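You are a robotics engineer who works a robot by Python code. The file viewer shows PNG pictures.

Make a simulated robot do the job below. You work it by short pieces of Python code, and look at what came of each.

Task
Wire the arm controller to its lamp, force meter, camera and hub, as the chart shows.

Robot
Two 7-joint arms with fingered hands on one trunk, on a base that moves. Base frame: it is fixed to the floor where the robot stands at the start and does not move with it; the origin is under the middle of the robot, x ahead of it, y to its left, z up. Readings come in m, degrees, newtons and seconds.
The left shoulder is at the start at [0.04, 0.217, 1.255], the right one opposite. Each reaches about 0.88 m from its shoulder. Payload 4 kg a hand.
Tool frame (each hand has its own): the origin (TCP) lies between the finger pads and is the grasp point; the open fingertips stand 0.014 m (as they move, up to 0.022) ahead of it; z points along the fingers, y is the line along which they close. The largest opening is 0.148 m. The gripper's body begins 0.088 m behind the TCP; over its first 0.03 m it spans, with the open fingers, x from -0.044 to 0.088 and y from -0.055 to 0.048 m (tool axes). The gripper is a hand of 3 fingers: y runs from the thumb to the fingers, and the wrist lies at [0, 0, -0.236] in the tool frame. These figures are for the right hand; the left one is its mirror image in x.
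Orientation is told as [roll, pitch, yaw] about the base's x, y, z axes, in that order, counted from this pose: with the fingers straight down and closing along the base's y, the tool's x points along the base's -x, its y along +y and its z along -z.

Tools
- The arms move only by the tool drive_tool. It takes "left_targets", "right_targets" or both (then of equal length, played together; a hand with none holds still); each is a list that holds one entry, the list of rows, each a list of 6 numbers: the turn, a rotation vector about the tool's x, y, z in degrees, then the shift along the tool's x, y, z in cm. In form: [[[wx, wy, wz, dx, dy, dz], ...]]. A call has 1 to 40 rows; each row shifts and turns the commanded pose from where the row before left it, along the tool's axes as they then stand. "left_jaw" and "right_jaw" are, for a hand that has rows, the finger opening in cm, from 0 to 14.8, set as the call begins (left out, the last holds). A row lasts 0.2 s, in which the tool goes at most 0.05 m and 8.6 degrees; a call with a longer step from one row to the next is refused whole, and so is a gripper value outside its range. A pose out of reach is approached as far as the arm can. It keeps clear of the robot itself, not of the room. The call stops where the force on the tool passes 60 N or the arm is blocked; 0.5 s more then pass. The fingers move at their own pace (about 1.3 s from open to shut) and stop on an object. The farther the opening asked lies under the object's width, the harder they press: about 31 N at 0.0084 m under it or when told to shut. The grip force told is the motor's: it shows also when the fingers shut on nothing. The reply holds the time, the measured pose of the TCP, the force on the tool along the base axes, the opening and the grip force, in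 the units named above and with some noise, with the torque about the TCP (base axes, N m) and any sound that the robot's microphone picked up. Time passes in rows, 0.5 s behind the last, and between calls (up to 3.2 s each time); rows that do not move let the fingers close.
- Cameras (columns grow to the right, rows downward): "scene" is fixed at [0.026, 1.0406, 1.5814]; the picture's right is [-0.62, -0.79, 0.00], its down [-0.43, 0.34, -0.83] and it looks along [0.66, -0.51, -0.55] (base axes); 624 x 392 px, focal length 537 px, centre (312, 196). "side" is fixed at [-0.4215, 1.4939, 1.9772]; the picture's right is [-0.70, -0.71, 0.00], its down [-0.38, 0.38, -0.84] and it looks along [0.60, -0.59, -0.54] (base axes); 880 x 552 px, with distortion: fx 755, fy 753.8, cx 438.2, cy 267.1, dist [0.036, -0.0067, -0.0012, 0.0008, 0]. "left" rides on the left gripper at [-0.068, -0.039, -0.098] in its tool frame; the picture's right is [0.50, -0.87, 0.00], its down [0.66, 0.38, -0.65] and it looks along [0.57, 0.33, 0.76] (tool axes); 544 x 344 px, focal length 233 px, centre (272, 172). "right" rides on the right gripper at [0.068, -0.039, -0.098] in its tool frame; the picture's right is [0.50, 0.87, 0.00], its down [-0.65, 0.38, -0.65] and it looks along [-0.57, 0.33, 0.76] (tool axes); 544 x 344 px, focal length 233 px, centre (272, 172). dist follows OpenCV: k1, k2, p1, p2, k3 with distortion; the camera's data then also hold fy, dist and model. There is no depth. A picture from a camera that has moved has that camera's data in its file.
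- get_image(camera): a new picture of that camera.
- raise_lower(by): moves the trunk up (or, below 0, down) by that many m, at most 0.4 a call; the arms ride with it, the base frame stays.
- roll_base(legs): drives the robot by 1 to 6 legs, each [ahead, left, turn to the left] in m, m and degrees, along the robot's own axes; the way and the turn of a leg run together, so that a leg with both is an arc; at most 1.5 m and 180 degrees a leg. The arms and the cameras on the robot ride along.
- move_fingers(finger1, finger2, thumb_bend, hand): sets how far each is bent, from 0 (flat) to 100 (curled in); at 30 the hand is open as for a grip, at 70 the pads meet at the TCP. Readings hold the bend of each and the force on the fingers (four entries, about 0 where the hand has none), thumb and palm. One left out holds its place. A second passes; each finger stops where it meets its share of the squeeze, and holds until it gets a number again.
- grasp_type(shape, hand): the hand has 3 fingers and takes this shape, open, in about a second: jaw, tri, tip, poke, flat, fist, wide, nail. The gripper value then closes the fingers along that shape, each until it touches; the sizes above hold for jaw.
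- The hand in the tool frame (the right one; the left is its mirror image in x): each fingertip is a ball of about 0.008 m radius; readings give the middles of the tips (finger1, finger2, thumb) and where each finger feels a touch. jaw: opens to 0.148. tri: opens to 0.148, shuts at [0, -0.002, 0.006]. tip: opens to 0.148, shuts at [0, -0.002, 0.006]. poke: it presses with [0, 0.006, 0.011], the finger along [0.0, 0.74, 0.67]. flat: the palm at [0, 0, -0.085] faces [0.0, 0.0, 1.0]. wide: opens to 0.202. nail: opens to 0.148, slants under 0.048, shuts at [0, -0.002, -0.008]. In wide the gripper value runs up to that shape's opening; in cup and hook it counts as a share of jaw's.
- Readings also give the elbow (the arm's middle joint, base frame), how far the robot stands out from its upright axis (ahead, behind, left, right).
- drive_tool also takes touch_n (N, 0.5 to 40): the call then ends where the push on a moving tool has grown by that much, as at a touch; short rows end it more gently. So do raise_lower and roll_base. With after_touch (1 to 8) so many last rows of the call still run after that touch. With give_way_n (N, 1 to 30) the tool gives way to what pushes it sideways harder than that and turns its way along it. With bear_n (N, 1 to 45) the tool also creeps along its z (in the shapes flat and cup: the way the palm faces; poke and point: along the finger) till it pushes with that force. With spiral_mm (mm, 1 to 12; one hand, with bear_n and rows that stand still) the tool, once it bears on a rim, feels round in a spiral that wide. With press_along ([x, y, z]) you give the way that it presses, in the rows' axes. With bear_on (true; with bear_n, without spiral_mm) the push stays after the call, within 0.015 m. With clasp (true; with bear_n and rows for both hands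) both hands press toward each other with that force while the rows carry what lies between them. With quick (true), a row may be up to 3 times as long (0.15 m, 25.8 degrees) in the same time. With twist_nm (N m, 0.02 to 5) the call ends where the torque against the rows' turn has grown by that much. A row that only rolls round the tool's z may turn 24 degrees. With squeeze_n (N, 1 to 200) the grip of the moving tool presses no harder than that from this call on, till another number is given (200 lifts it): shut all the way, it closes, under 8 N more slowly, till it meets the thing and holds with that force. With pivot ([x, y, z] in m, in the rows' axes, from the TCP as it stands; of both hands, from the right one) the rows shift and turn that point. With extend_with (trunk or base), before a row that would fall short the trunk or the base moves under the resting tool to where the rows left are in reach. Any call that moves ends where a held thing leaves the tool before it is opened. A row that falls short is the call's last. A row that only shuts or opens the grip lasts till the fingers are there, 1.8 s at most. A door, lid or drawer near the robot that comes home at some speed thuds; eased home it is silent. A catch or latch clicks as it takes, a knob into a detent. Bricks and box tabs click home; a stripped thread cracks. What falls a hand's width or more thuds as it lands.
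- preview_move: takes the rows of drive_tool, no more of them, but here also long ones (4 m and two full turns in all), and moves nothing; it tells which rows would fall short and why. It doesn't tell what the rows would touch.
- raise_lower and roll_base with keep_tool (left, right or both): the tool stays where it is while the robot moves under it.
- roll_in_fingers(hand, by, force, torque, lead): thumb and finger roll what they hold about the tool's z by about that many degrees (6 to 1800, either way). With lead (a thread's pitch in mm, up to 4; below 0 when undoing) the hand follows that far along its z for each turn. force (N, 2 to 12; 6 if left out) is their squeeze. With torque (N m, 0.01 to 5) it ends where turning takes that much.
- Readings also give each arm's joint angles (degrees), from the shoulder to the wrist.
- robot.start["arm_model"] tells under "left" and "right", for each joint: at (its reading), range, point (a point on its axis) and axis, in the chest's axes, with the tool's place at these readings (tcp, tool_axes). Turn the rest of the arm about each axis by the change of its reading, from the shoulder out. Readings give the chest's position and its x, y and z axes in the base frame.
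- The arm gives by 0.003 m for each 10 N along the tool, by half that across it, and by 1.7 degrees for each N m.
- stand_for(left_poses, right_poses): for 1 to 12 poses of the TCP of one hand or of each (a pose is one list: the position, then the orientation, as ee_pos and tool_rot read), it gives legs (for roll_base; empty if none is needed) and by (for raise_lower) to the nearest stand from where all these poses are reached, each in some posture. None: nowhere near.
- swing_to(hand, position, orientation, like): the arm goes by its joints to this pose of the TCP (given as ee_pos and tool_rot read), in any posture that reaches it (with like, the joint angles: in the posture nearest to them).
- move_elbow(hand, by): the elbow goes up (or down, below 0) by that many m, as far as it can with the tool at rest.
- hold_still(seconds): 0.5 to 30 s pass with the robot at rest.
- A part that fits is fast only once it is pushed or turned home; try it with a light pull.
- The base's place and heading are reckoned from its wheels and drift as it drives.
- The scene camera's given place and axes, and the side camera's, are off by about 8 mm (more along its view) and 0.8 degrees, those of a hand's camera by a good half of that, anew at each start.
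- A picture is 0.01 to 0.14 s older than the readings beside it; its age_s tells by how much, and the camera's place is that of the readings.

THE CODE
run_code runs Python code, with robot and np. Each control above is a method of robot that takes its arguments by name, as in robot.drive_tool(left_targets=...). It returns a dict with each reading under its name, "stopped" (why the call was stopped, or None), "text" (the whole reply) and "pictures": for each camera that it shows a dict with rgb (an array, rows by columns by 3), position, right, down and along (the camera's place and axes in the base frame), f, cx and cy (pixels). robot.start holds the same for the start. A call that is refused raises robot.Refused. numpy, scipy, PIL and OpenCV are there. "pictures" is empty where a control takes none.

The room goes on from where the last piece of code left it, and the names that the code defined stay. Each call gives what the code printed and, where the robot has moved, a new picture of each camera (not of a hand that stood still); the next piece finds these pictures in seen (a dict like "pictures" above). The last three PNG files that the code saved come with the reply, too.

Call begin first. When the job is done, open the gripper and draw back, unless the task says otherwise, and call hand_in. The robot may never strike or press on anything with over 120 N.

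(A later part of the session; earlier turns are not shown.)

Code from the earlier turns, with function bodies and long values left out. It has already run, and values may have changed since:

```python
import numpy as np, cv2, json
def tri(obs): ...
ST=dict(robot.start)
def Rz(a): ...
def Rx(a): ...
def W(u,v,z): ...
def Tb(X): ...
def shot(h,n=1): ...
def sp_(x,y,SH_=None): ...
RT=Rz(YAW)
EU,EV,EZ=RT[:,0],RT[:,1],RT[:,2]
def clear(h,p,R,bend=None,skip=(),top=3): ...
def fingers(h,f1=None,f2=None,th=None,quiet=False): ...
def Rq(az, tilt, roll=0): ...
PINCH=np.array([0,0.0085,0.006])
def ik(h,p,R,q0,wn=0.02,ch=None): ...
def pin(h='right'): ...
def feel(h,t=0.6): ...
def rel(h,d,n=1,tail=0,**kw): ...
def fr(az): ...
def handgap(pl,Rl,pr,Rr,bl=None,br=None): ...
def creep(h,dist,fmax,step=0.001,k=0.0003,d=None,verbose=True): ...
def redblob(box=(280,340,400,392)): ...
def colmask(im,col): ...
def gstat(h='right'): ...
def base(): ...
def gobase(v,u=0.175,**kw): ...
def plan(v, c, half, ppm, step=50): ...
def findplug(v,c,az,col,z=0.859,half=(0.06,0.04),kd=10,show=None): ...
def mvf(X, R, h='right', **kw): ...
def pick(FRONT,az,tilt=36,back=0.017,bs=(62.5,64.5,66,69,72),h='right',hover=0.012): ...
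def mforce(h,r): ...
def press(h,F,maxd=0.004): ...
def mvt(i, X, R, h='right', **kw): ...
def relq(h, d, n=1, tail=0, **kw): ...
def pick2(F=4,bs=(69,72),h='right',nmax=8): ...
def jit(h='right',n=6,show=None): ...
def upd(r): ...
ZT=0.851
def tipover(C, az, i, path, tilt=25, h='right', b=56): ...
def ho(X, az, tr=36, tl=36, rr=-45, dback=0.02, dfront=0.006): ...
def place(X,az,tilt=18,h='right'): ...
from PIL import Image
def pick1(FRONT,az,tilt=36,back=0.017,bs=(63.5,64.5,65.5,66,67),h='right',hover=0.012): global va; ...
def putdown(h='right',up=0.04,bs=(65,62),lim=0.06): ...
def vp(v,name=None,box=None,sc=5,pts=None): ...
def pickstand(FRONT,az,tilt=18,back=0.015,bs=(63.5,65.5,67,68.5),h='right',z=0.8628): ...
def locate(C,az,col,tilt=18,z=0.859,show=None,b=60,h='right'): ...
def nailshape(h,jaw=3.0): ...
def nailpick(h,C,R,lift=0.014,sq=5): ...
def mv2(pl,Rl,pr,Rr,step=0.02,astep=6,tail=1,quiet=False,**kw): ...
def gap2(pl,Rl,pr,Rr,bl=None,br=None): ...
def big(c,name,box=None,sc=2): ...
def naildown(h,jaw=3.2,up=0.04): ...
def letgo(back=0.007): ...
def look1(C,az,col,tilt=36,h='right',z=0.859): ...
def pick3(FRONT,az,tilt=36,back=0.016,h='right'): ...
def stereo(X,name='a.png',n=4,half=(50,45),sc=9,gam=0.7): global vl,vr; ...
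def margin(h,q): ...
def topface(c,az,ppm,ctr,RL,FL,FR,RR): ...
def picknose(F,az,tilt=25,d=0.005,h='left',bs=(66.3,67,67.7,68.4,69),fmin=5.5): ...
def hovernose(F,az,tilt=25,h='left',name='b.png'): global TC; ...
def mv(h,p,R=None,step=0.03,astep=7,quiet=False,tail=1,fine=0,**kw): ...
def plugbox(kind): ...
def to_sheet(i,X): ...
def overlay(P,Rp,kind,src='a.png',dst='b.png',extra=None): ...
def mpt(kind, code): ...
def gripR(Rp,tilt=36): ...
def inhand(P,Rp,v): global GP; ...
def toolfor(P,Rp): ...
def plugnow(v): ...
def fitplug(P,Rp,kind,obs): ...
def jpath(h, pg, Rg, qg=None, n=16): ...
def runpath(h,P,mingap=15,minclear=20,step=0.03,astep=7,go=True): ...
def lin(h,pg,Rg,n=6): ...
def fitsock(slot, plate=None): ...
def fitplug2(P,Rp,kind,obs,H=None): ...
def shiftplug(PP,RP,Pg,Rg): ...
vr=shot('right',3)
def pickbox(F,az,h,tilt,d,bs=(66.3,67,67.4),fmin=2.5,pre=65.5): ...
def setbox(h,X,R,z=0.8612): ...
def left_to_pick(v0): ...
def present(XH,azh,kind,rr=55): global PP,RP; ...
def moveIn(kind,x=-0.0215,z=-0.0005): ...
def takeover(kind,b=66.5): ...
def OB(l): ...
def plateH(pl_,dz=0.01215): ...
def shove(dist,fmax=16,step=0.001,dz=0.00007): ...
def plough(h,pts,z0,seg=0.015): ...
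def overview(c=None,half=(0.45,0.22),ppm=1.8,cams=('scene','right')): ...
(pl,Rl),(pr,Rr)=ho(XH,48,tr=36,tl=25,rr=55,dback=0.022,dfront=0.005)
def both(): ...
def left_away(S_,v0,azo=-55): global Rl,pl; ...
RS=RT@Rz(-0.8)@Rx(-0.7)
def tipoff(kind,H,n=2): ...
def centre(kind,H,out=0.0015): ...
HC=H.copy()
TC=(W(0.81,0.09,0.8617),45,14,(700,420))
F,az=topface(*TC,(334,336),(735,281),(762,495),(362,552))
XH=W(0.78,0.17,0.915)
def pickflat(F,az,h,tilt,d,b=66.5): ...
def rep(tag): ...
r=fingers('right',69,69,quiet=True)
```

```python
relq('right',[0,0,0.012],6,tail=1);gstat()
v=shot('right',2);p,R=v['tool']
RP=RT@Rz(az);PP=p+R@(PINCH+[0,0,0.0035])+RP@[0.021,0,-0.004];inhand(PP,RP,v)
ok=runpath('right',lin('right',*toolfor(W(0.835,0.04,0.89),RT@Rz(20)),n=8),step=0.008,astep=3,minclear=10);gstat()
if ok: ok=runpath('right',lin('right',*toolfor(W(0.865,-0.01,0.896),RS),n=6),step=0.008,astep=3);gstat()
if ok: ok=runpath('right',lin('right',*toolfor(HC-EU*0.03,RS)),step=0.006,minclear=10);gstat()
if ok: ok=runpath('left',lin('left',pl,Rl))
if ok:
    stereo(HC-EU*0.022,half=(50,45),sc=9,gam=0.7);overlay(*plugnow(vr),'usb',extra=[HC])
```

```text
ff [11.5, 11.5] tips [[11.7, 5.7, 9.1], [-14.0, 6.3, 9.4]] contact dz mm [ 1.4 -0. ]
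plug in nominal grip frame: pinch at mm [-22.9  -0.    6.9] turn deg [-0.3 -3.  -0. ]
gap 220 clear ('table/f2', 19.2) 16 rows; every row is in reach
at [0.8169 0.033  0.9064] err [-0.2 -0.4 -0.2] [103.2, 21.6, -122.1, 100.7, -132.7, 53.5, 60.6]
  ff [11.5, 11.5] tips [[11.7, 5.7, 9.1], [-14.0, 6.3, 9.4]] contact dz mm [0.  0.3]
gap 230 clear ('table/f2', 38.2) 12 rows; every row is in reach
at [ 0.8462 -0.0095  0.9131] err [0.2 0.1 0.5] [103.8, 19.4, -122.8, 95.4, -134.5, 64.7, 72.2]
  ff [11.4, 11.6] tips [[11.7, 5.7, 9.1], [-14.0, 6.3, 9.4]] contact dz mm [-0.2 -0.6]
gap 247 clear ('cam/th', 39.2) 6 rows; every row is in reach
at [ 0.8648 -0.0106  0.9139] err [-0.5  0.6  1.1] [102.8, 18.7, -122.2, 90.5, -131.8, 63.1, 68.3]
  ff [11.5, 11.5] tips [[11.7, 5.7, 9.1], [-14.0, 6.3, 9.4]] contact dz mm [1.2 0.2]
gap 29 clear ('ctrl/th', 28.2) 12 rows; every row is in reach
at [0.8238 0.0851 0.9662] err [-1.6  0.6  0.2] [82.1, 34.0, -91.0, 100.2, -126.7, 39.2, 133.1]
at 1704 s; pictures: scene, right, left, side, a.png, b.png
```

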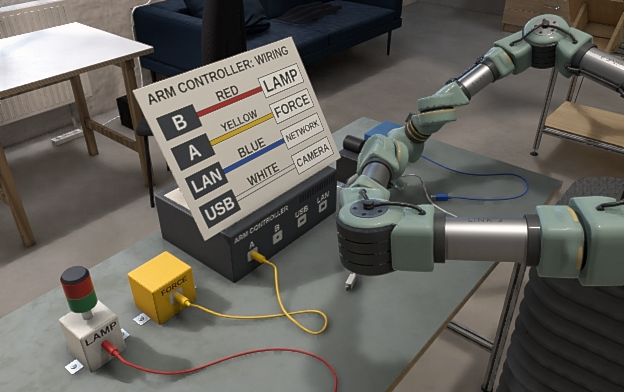

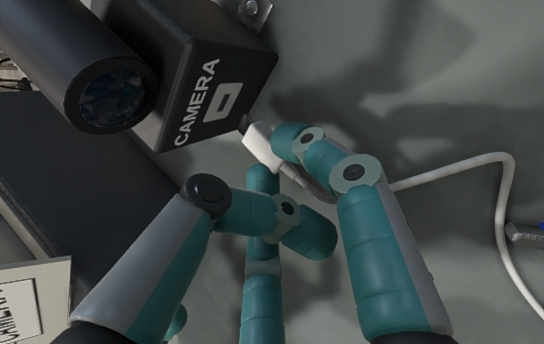

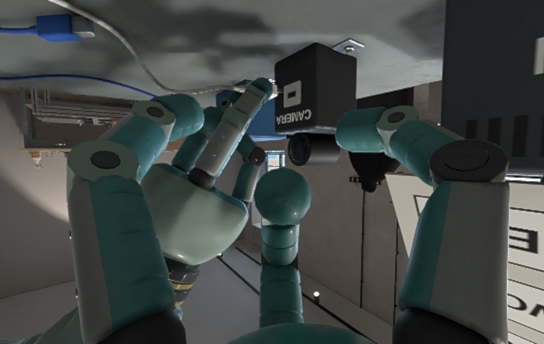

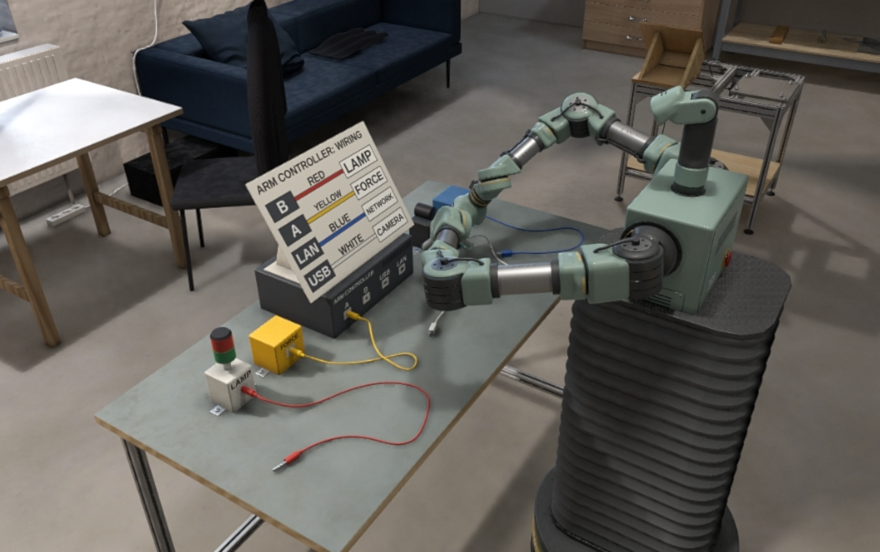

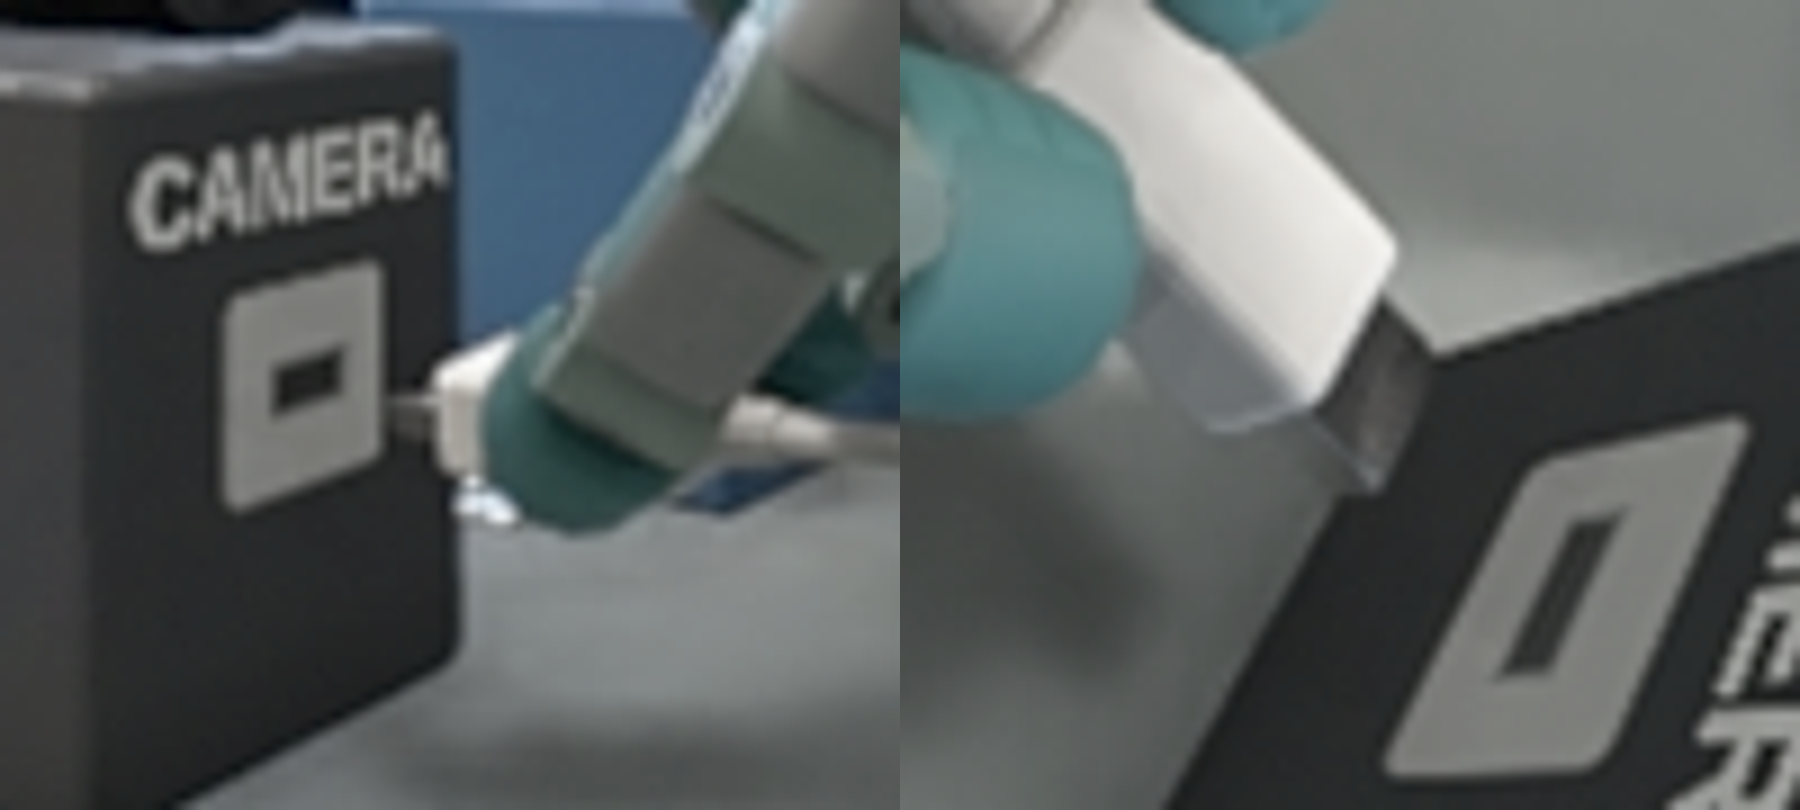

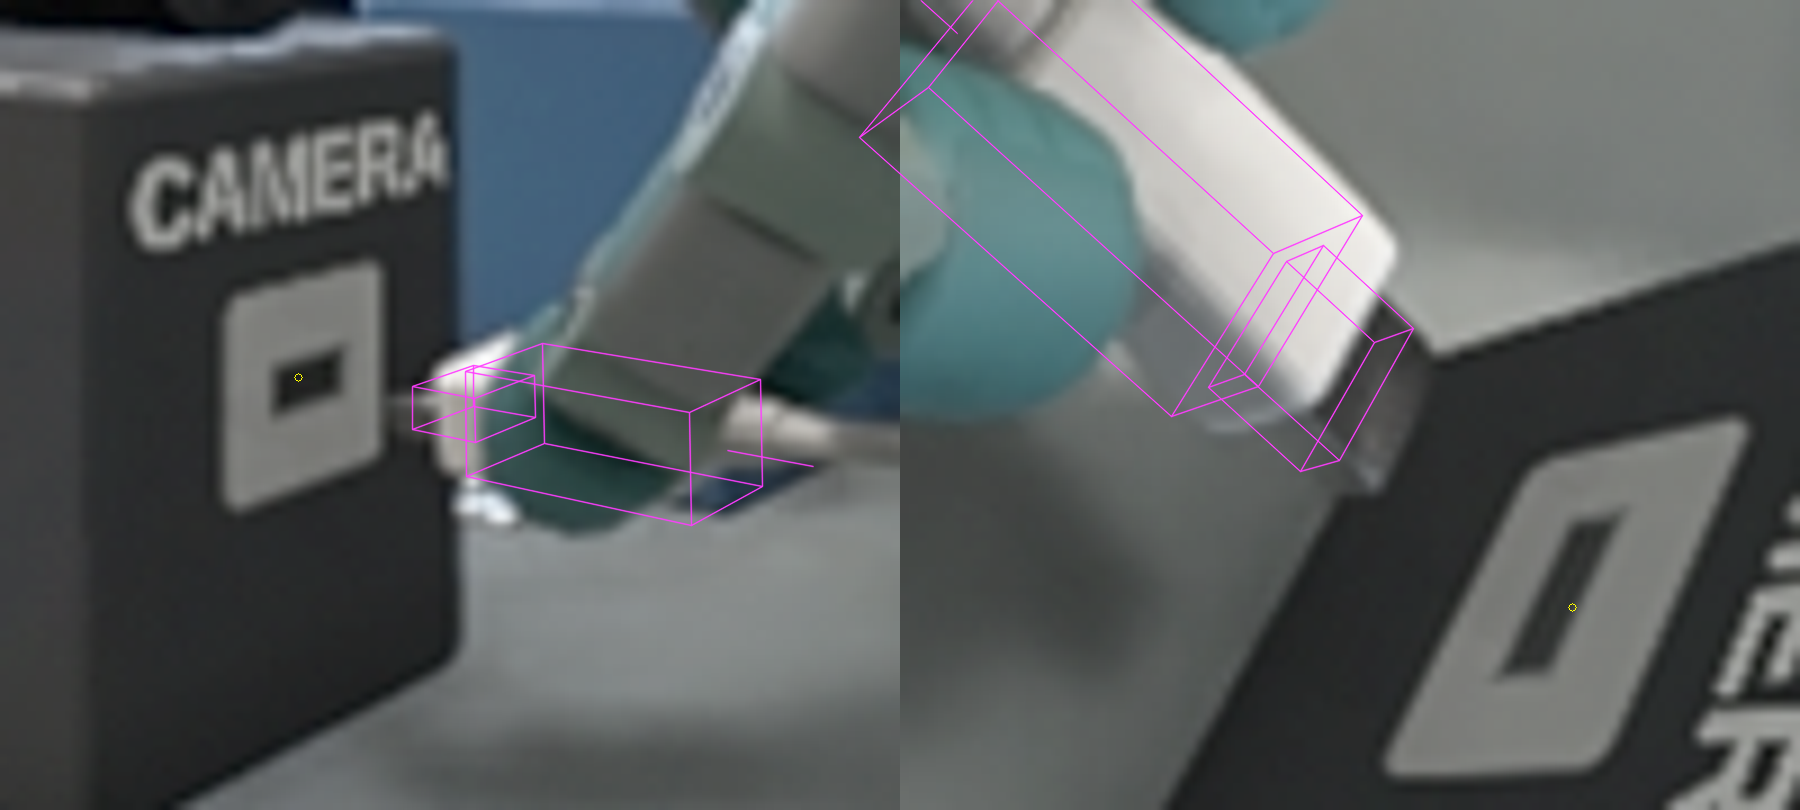

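```python
H=fitsock([((270,370),(1633,505)),((345,345),(1553,675)),((345,395),(1490,682)),((270,420),(1572,518))],
 [((222,298),(1755,413)),((383,255),(1605,772)),((385,455),(1380,780)),((224,520),(1535,465))])
PP,RP=fitplug2(*plugnow(vr),'usb',OB([('f++',(438,370)),('f+-',(440,470)),('f-+',(515,330)),('t++',(395,398)),('t+-',(395,437)),('e',(778,427)),
 ('f-+',(1310,405)),('f--',(1215,435)),('f++',(1402,248)),('t-+',(1375,480)),('t++',(1438,352)),('r-+',(1015,75))]),H)
overlay(PP,RP,'usb',extra=[H]);print(Tb(H));inhand(PP,RP,vr)
print('tips in plug frame',[(RP.T@(vr['tool'][0]+vr['tool'][1]@t-PP)*1000).round(1) for t in vr['tips'][:2]])
p,R=shiftplug(PP,RP,H,RS);print(clear('right',p+EU*0.008,R))
```

```text
slot [ 0.9131 -0.0114  0.8961] w 14.1 h 6.2 epi [ 0.38  0.3   0.28 -0.  ]
plate [ 0.9135 -0.0117  0.8962] edge [88.7 -1.7] up [-0.0001  0.0001  0.0245]
epi mm -0.3 scale 1.031 res px [-0.7  0.3  0.5  0.3 -0.2  0.3 -0.2 -0.6  0.4 -0.7  0.2  0.3  0.6 -0.  -0.5 -0.1  0.7 -0.2 -0.6 -0.4 -0.3  0.3  0.1  0.4]
plug roll,pitch,yaw [-5.9  5.  -3.3] tip-slot mm [-17.4   0.4   0.7]
[ 0.9133 -0.0116  0.8962]
plug in nominal grip frame: pinch at mm [-26.9  -2.2   3.9] turn deg [-5.5  2.2 -2.7]
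tips in plug frame [array([-22.3, -13.6,   2.1]), array([-23.8,  12. ,   3.9])]
[('cam/f1', 11.3), ('cam/th', 11.6), ('cam/f2', 13.9)]
at 1704 s; pictures: b.png
```

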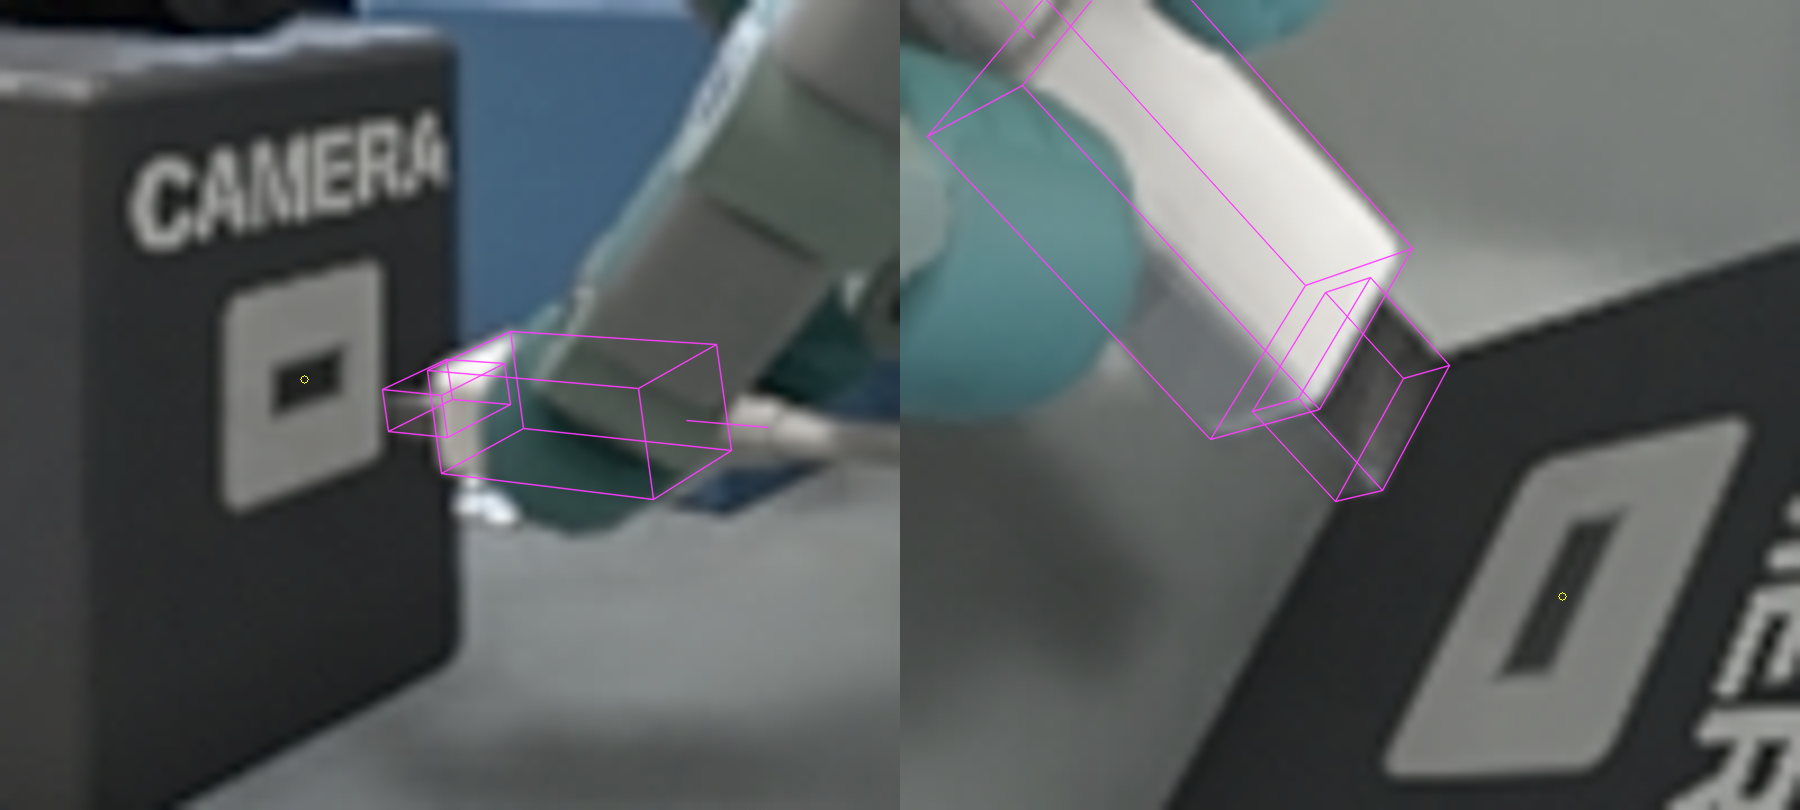

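```python
p,R=shiftplug(PP,RP,H-EU*0.013,RS)
mv('right',p,R,step=0.002,astep=1,tail=3,touch_n=2);gstat()
stereo(H-EU*0.018,half=(44,40),sc=10,gam=0.7);overlay(*plugnow(vr),'usb',extra=[H])
```

```text
right t 1706.8 uvz [ 0.8768 -0.0143  0.9094] F [ 0.7 -0.3  0.6] err mm [ 0.3 -0.4 -0.9] deg [-0.1 -0.3 -0.3] stop None
  ff [11.6, 11.6] tips [[11.7, 5.7, 9.1], [-14.0, 6.3, 9.4]] contact dz mm [0.  0.4]
at 1707 s; pictures: scene, right, side, a.png, b.png
```

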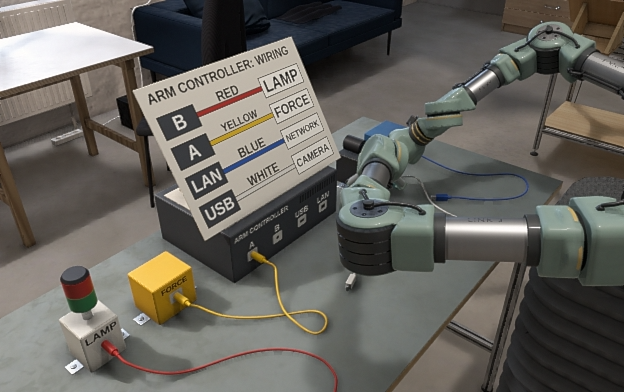

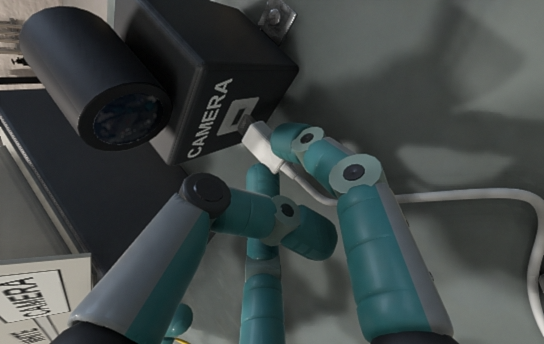

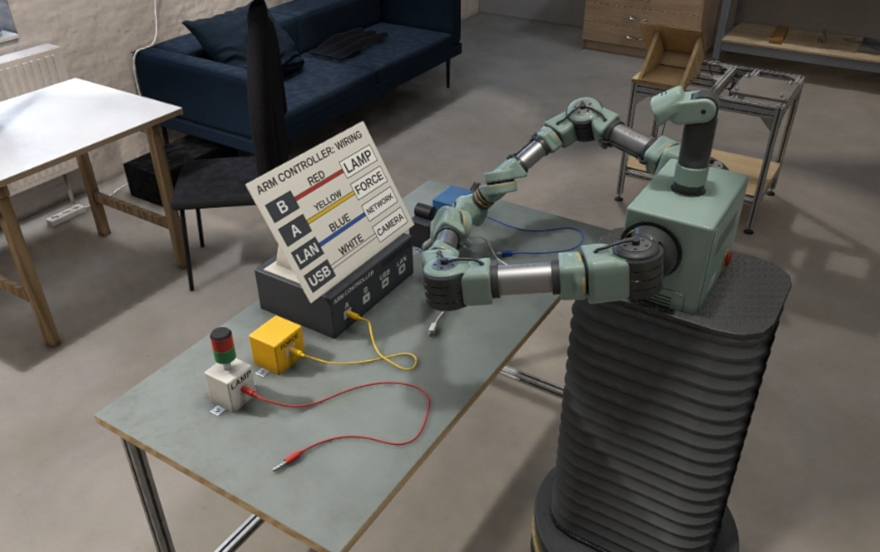

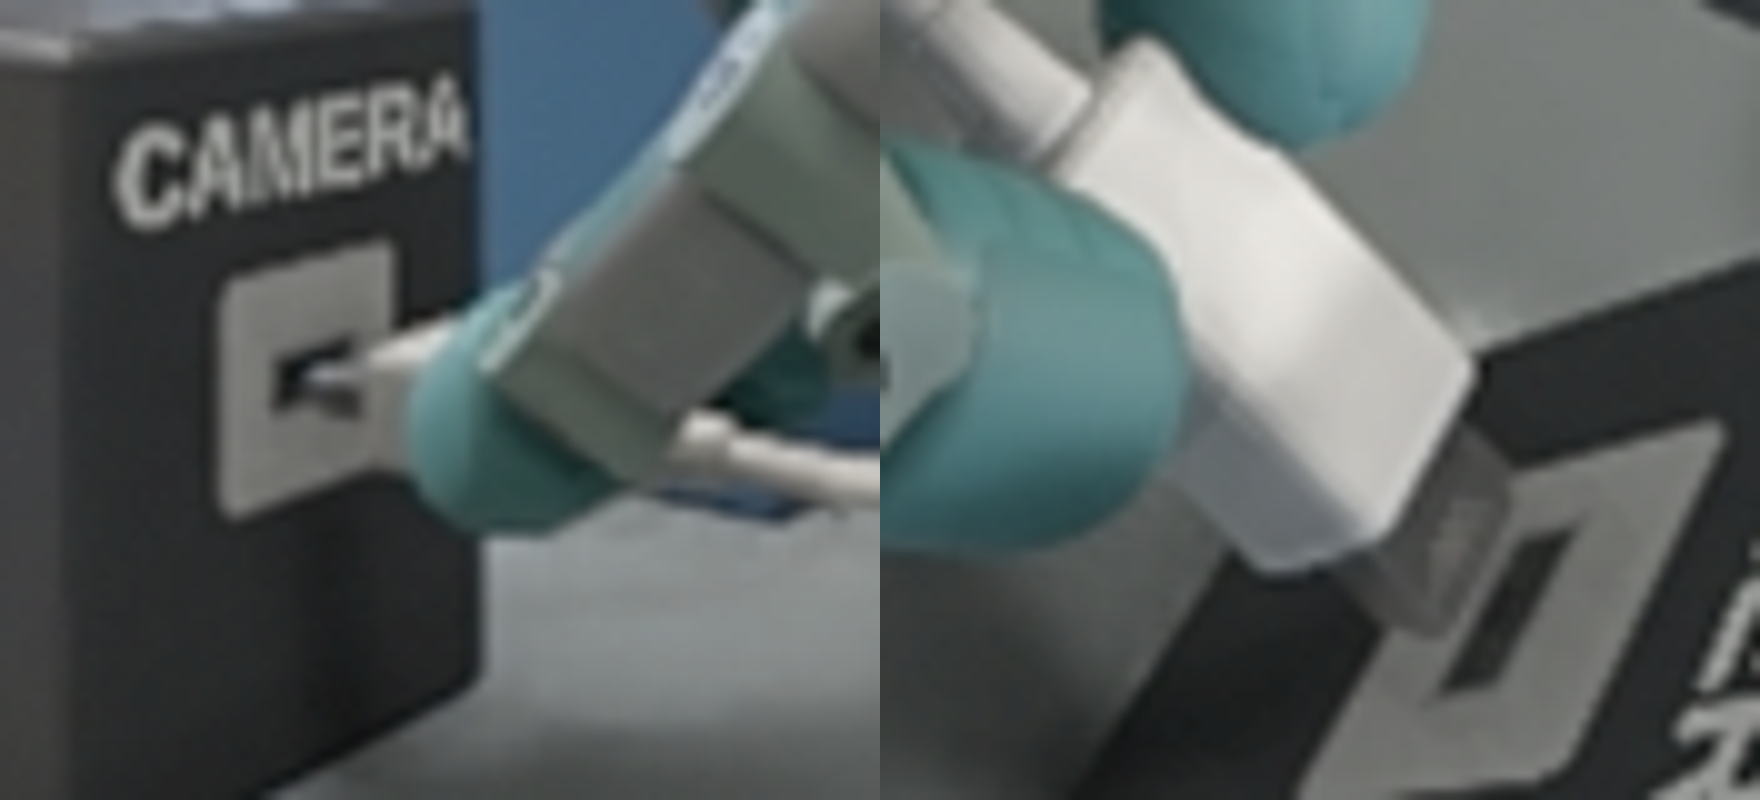

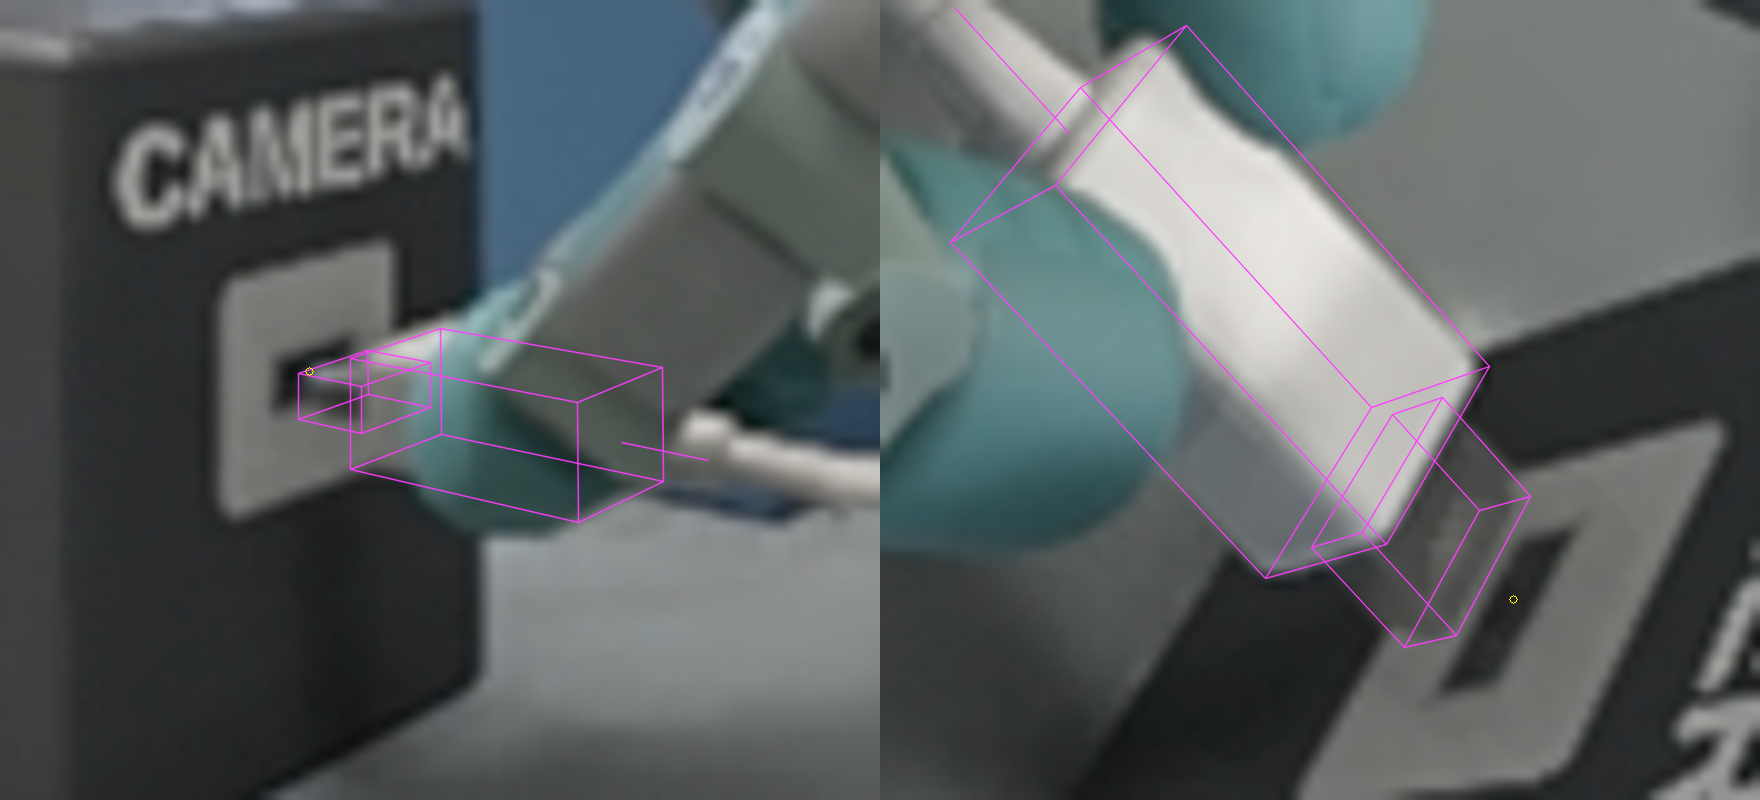

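```python
H1=plateH([((216,283),(1732,418)),((395,235),(1575,775))])
Hs=np.mean([tri([sp_(*a),sp_(*b)])[0] for a,b in [((272,360),(1585,522)),((355,335),(1503,685))]],0)-[0,0,0.003]
Hd=np.mean([tri([sp_(*a),sp_(*b)])[0] for a,b in [((272,417),(1523,540)),((355,335),(1503,685))]],0)
print(Tb(H1),Tb(Hs),Tb(Hd));H=(H1+Hs+Hd)/3
PP,RP=fitplug2(*plugnow(vr),'usb',OB([('f++',(362,360)),('f+-',(362,468)),('f-+',(452,318)),('t++',(318,377)),('t+-',(318,415)),('e',(725,455)),
 ('f-+',(1378,540)),('f--',(1265,578)),('f++',(1480,365)),('t-+',(1437,622)),('t++',(1512,478)),('r++',(1150,30)),('r-+',(1045,180))]),H)
overlay(PP,RP,'usb',extra=[H]);inhand(PP,RP,vr)
```

```text
corners [0.9143 0.0019 0.9074] [ 0.9136 -0.0261  0.9087] w 28.1 epi [array([-0.21, -0.23, -0.18,  0.  ]), array([0.43, 0.4 , 0.28, 0.01])]
[ 0.914  -0.0121  0.8959] [ 0.9135 -0.012   0.8958] [ 0.9136 -0.012   0.8959]
epi mm -0.0 scale 1.022 res px [-0.  -0.1  0.3 -0.4 -0.4  0.4 -0.1 -0.3 -0.  -0.1  0.3  0.4  0.4 -0.2 -0.3  0.2 -0.7 -0.2  0.5 -0.4 -0.6  0.5  1.1 -0.2 -0.4  0.4]
plug roll,pitch,yaw [-3.8 -1.2 -0.1] tip-slot mm [-4.  -0.4 -0.1]
plug in nominal grip frame: pinch at mm [-26.4  -1.1   3.7] turn deg [-8.3  1.4 -1.6]
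at 1707 s; pictures: b.png
```

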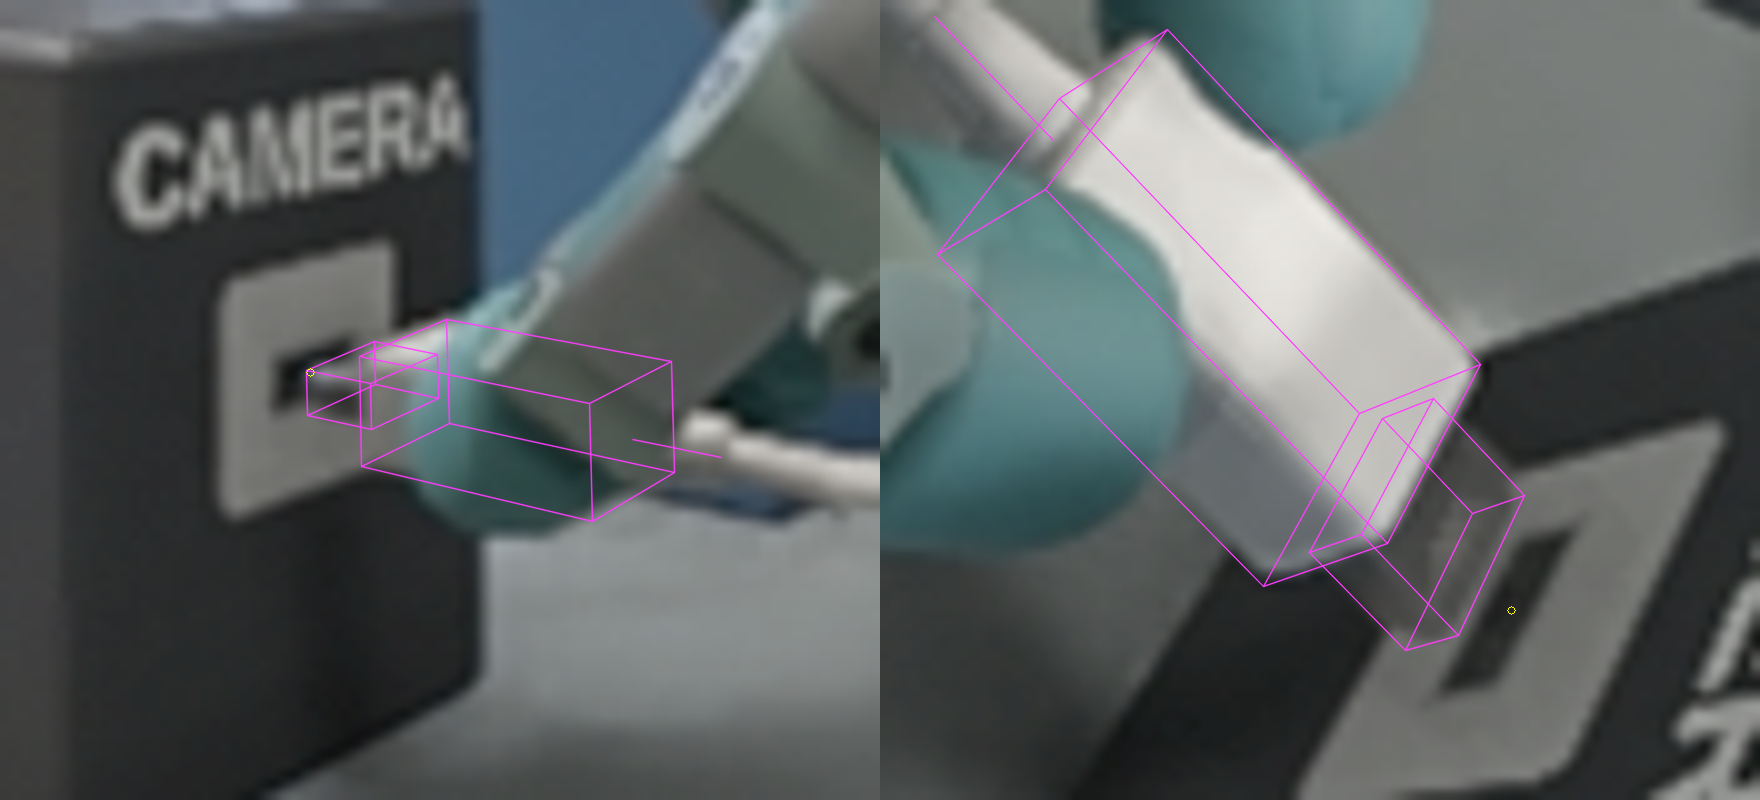

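```python
RS=RT@Rz(-0.8)@Rx(-2)
p,R=shiftplug(PP,RP,H-EU*0.0115,RS)
mv('right',p,R,step=0.001,astep=1,tail=3,touch_n=2)
e=tipoff('usb',H);print((e*1000).round(1))
if np.abs(e[1:]).max()>0.0005: rel('right',W(0,-e[1]*0.5,-e[2]*0.5),1,tail=3);print((tipoff('usb',H)*1000).round(1))
log=creep('right',0.020,9.5,k=0.00015)
stereo(H-EU*0.018,half=(44,40),sc=10,gam=0.7);overlay(H,RS,'usb',extra=[H]);print((tipoff('usb',H)*1000).round(1))
```

```text
right t 1708.2 uvz [ 0.8795 -0.0148  0.9105] F [ 0.1 -0.5 -0.2] err mm [ 1.4 -1.  -0.2] deg [ 0.1 -0.4 -0.1] stop None
[-1.2 -2.   0.5]
[-3.2 -0.9  0.8]
1.0 [-0.1  0.2 -0.2] [11.6, 11.6] [-1.2  6.   9.3]  
2.0 [-0.3 -0.3  0.2] [11.6, 11.6] [-1.2  6.   9.3]  
3.0 [-1.1 -0.1  0.1] [11.8, 11.6] [-1.2  6.   9.3]  
4.0 [-2.2  0.3 -0. ] [11.8, 11.6] [-1.2  6.   9.3]  
5.0 [-2.8 -0.2 -0.1] [11.8, 11.7] [-1.2  6.   9.3]  
6.0 [-3.9 -0.1  0.2] [12.0, 11.7] [-1.   6.2  9. ]  
7.0 [-3.8 -0.8  0.3] [12.1, 11.6] [-1.   6.2  9. ]  
8.0 [-5.1 -0.6  0.7] [12.3, 11.7] [-1.   6.2  9. ]  
9.0 [-5.6 -0.4  1.2] [12.7, 11.7] [-1.   6.2  9. ]  
10.0 [-6.7 -0.3  0.9] [12.7, 11.9] [-1.2  6.8  9.1]  
11.0 [-6.9 -0.5  0.7] [12.5, 12.0] [-1.8  6.8  9.2]  
12.0 [-8.1  0.1  1.4] [12.8, 12.1] [-2.5  7.9 10. ]  
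13.0 [-8.7 -0.6  1.6] [12.9, 12.2] [-2.5  7.9 10. ]  
14.0 [-9.8 -0.1  2. ] [13.0, 12.2] [-2.5  7.9 10. ]  
[ 7.7 -0.6  1.1]
at 1722 s; pictures: scene, right, side, a.png, b.png
```

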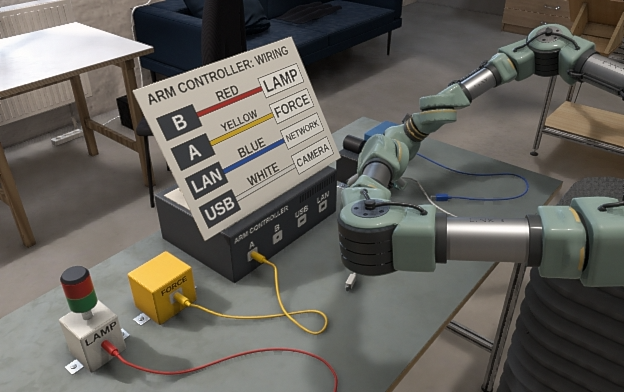

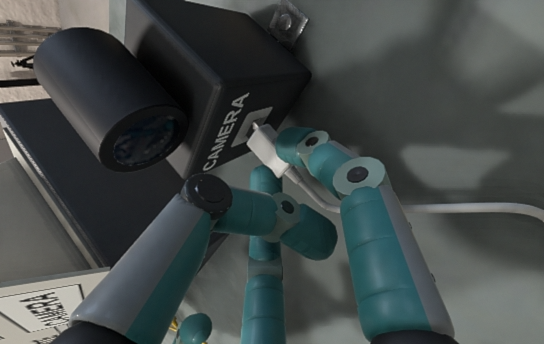

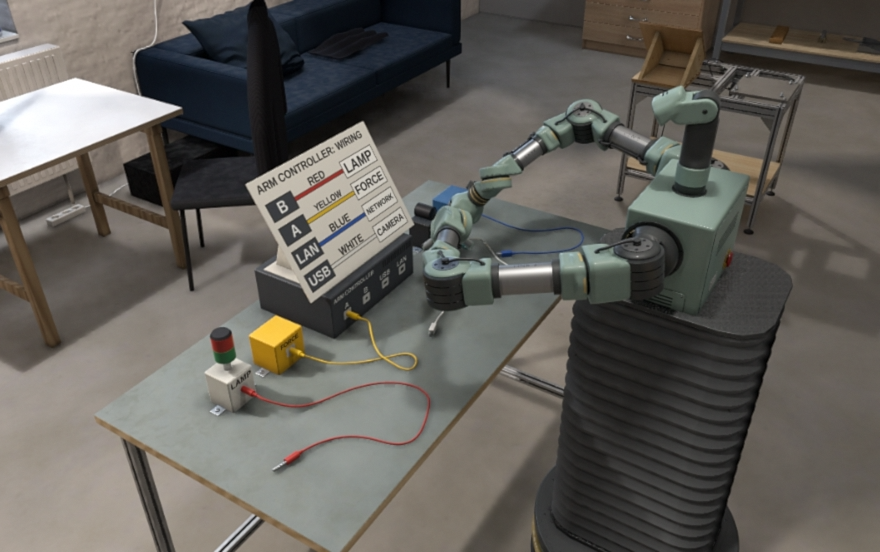

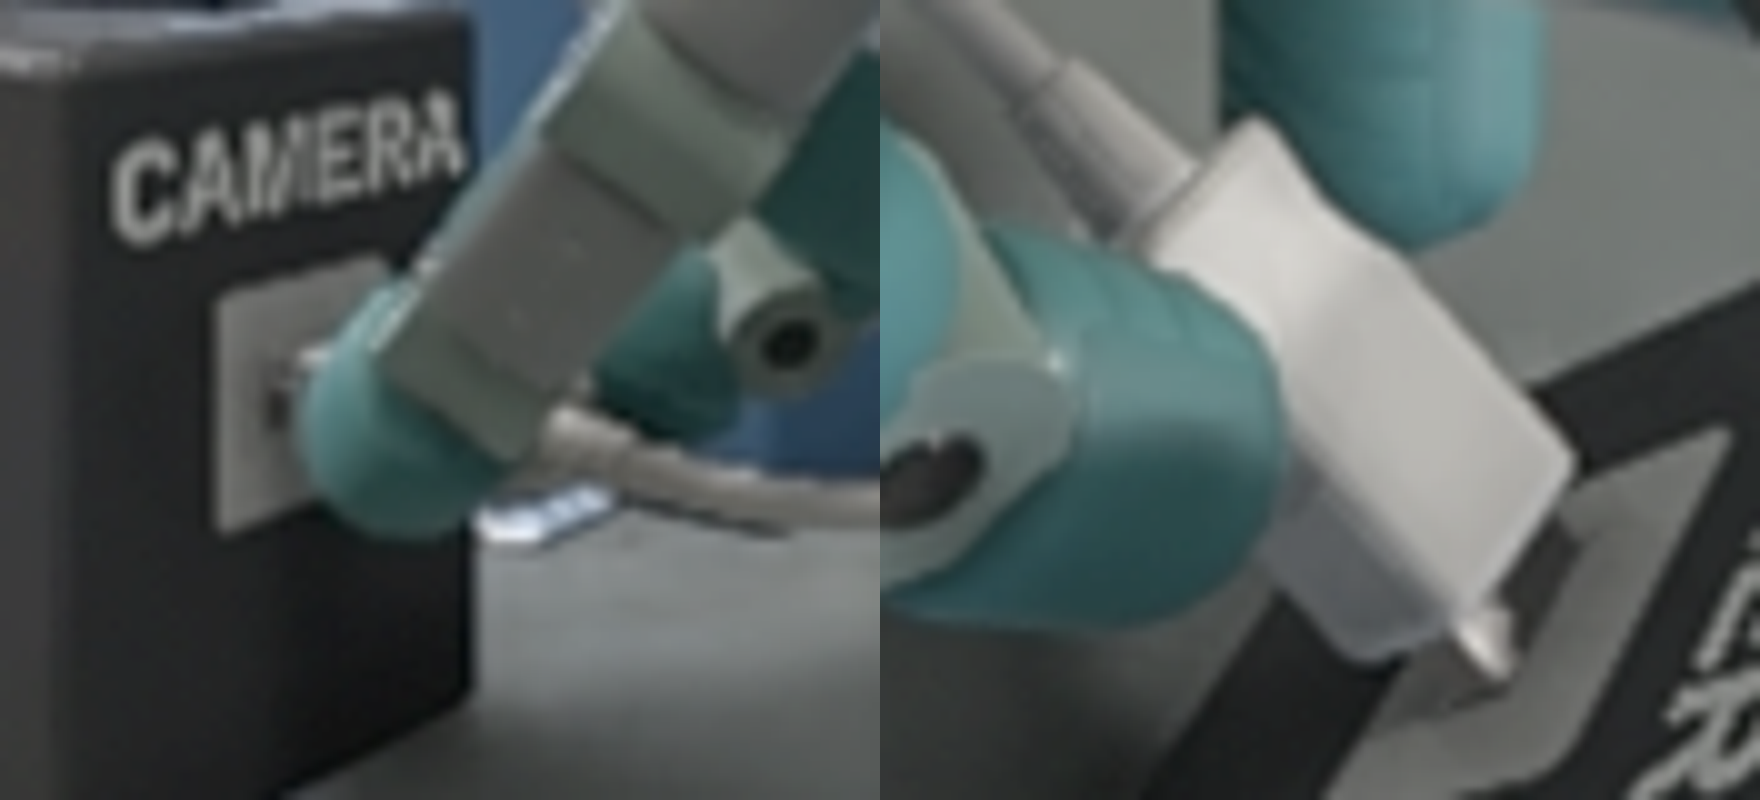

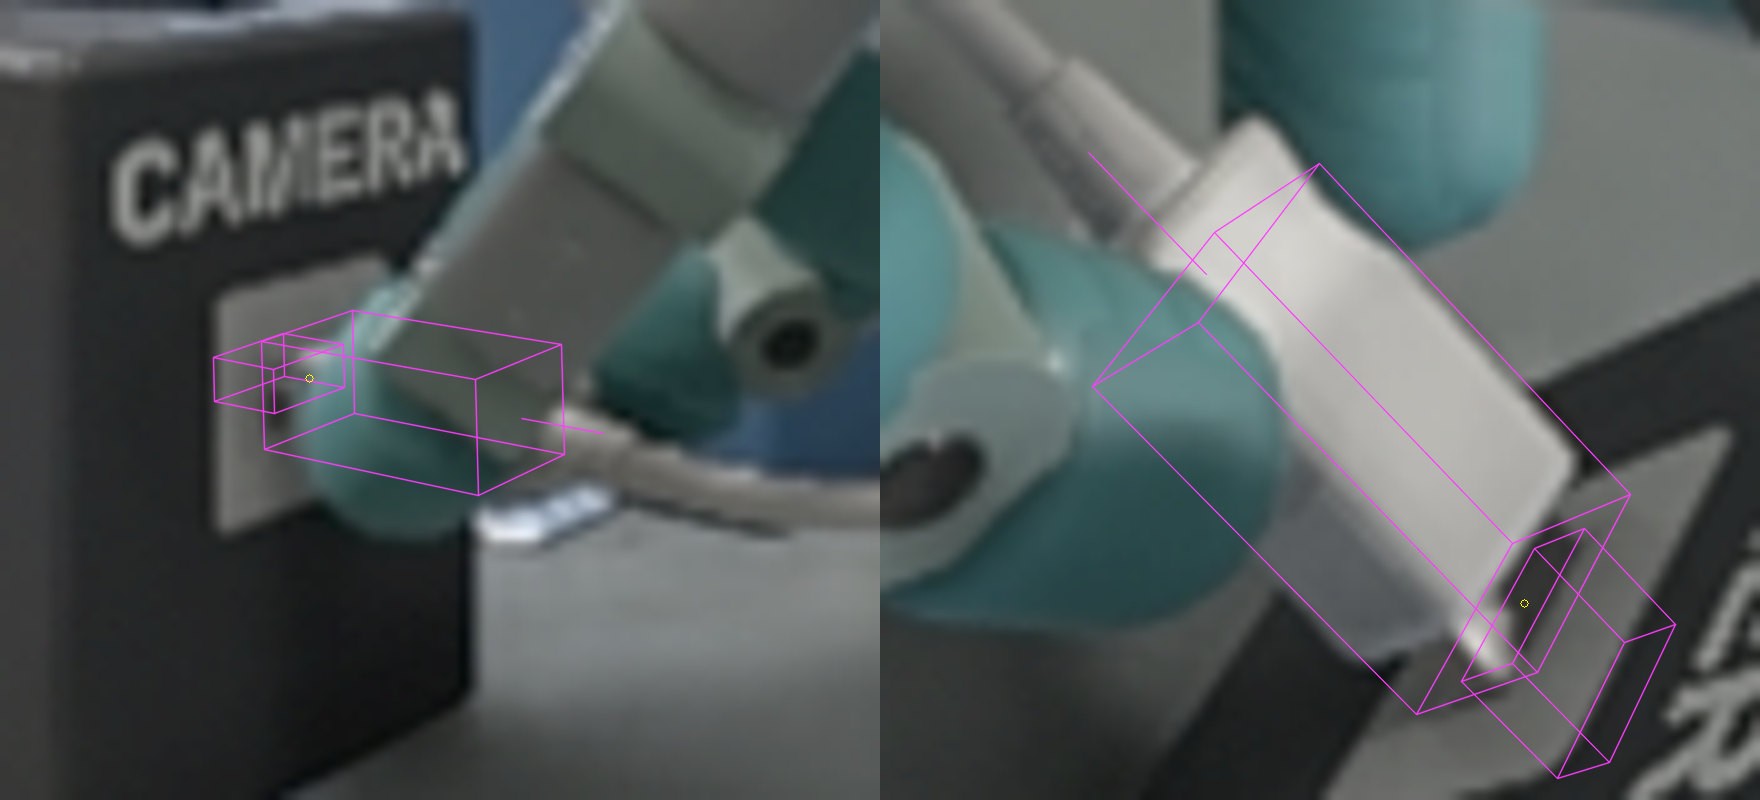

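```python
r=rel('right',W(0,0,0.0012),2,tail=3);print(Tb(r['right_mean force']).round(1))
log=creep('right',0.004,11.0,k=0.0002)
stereo(H-EU*0.018,half=(44,40),sc=10,gam=0.7);overlay(H-EU*0.003,RS,'usb',extra=[H]);print((tipoff('usb',H)*1000).round(1))
```

```text
[-8.5 -0.3  1. ]
1.0 [-10.    0.2   1.4] [13.1, 12.3] [-1.7  9.4 10.4]  
2.0 [-11.   -0.3   1.9] [13.1, 12.3] [-1.7  9.4 10.4]  
3.0 [-11.4  -0.5   1.8] [13.5, 12.2] [-1.4  9.6 10.4]  
[8.5 1.1 3.9]
at 1727 s; pictures: scene, side, a.png, b.png
```

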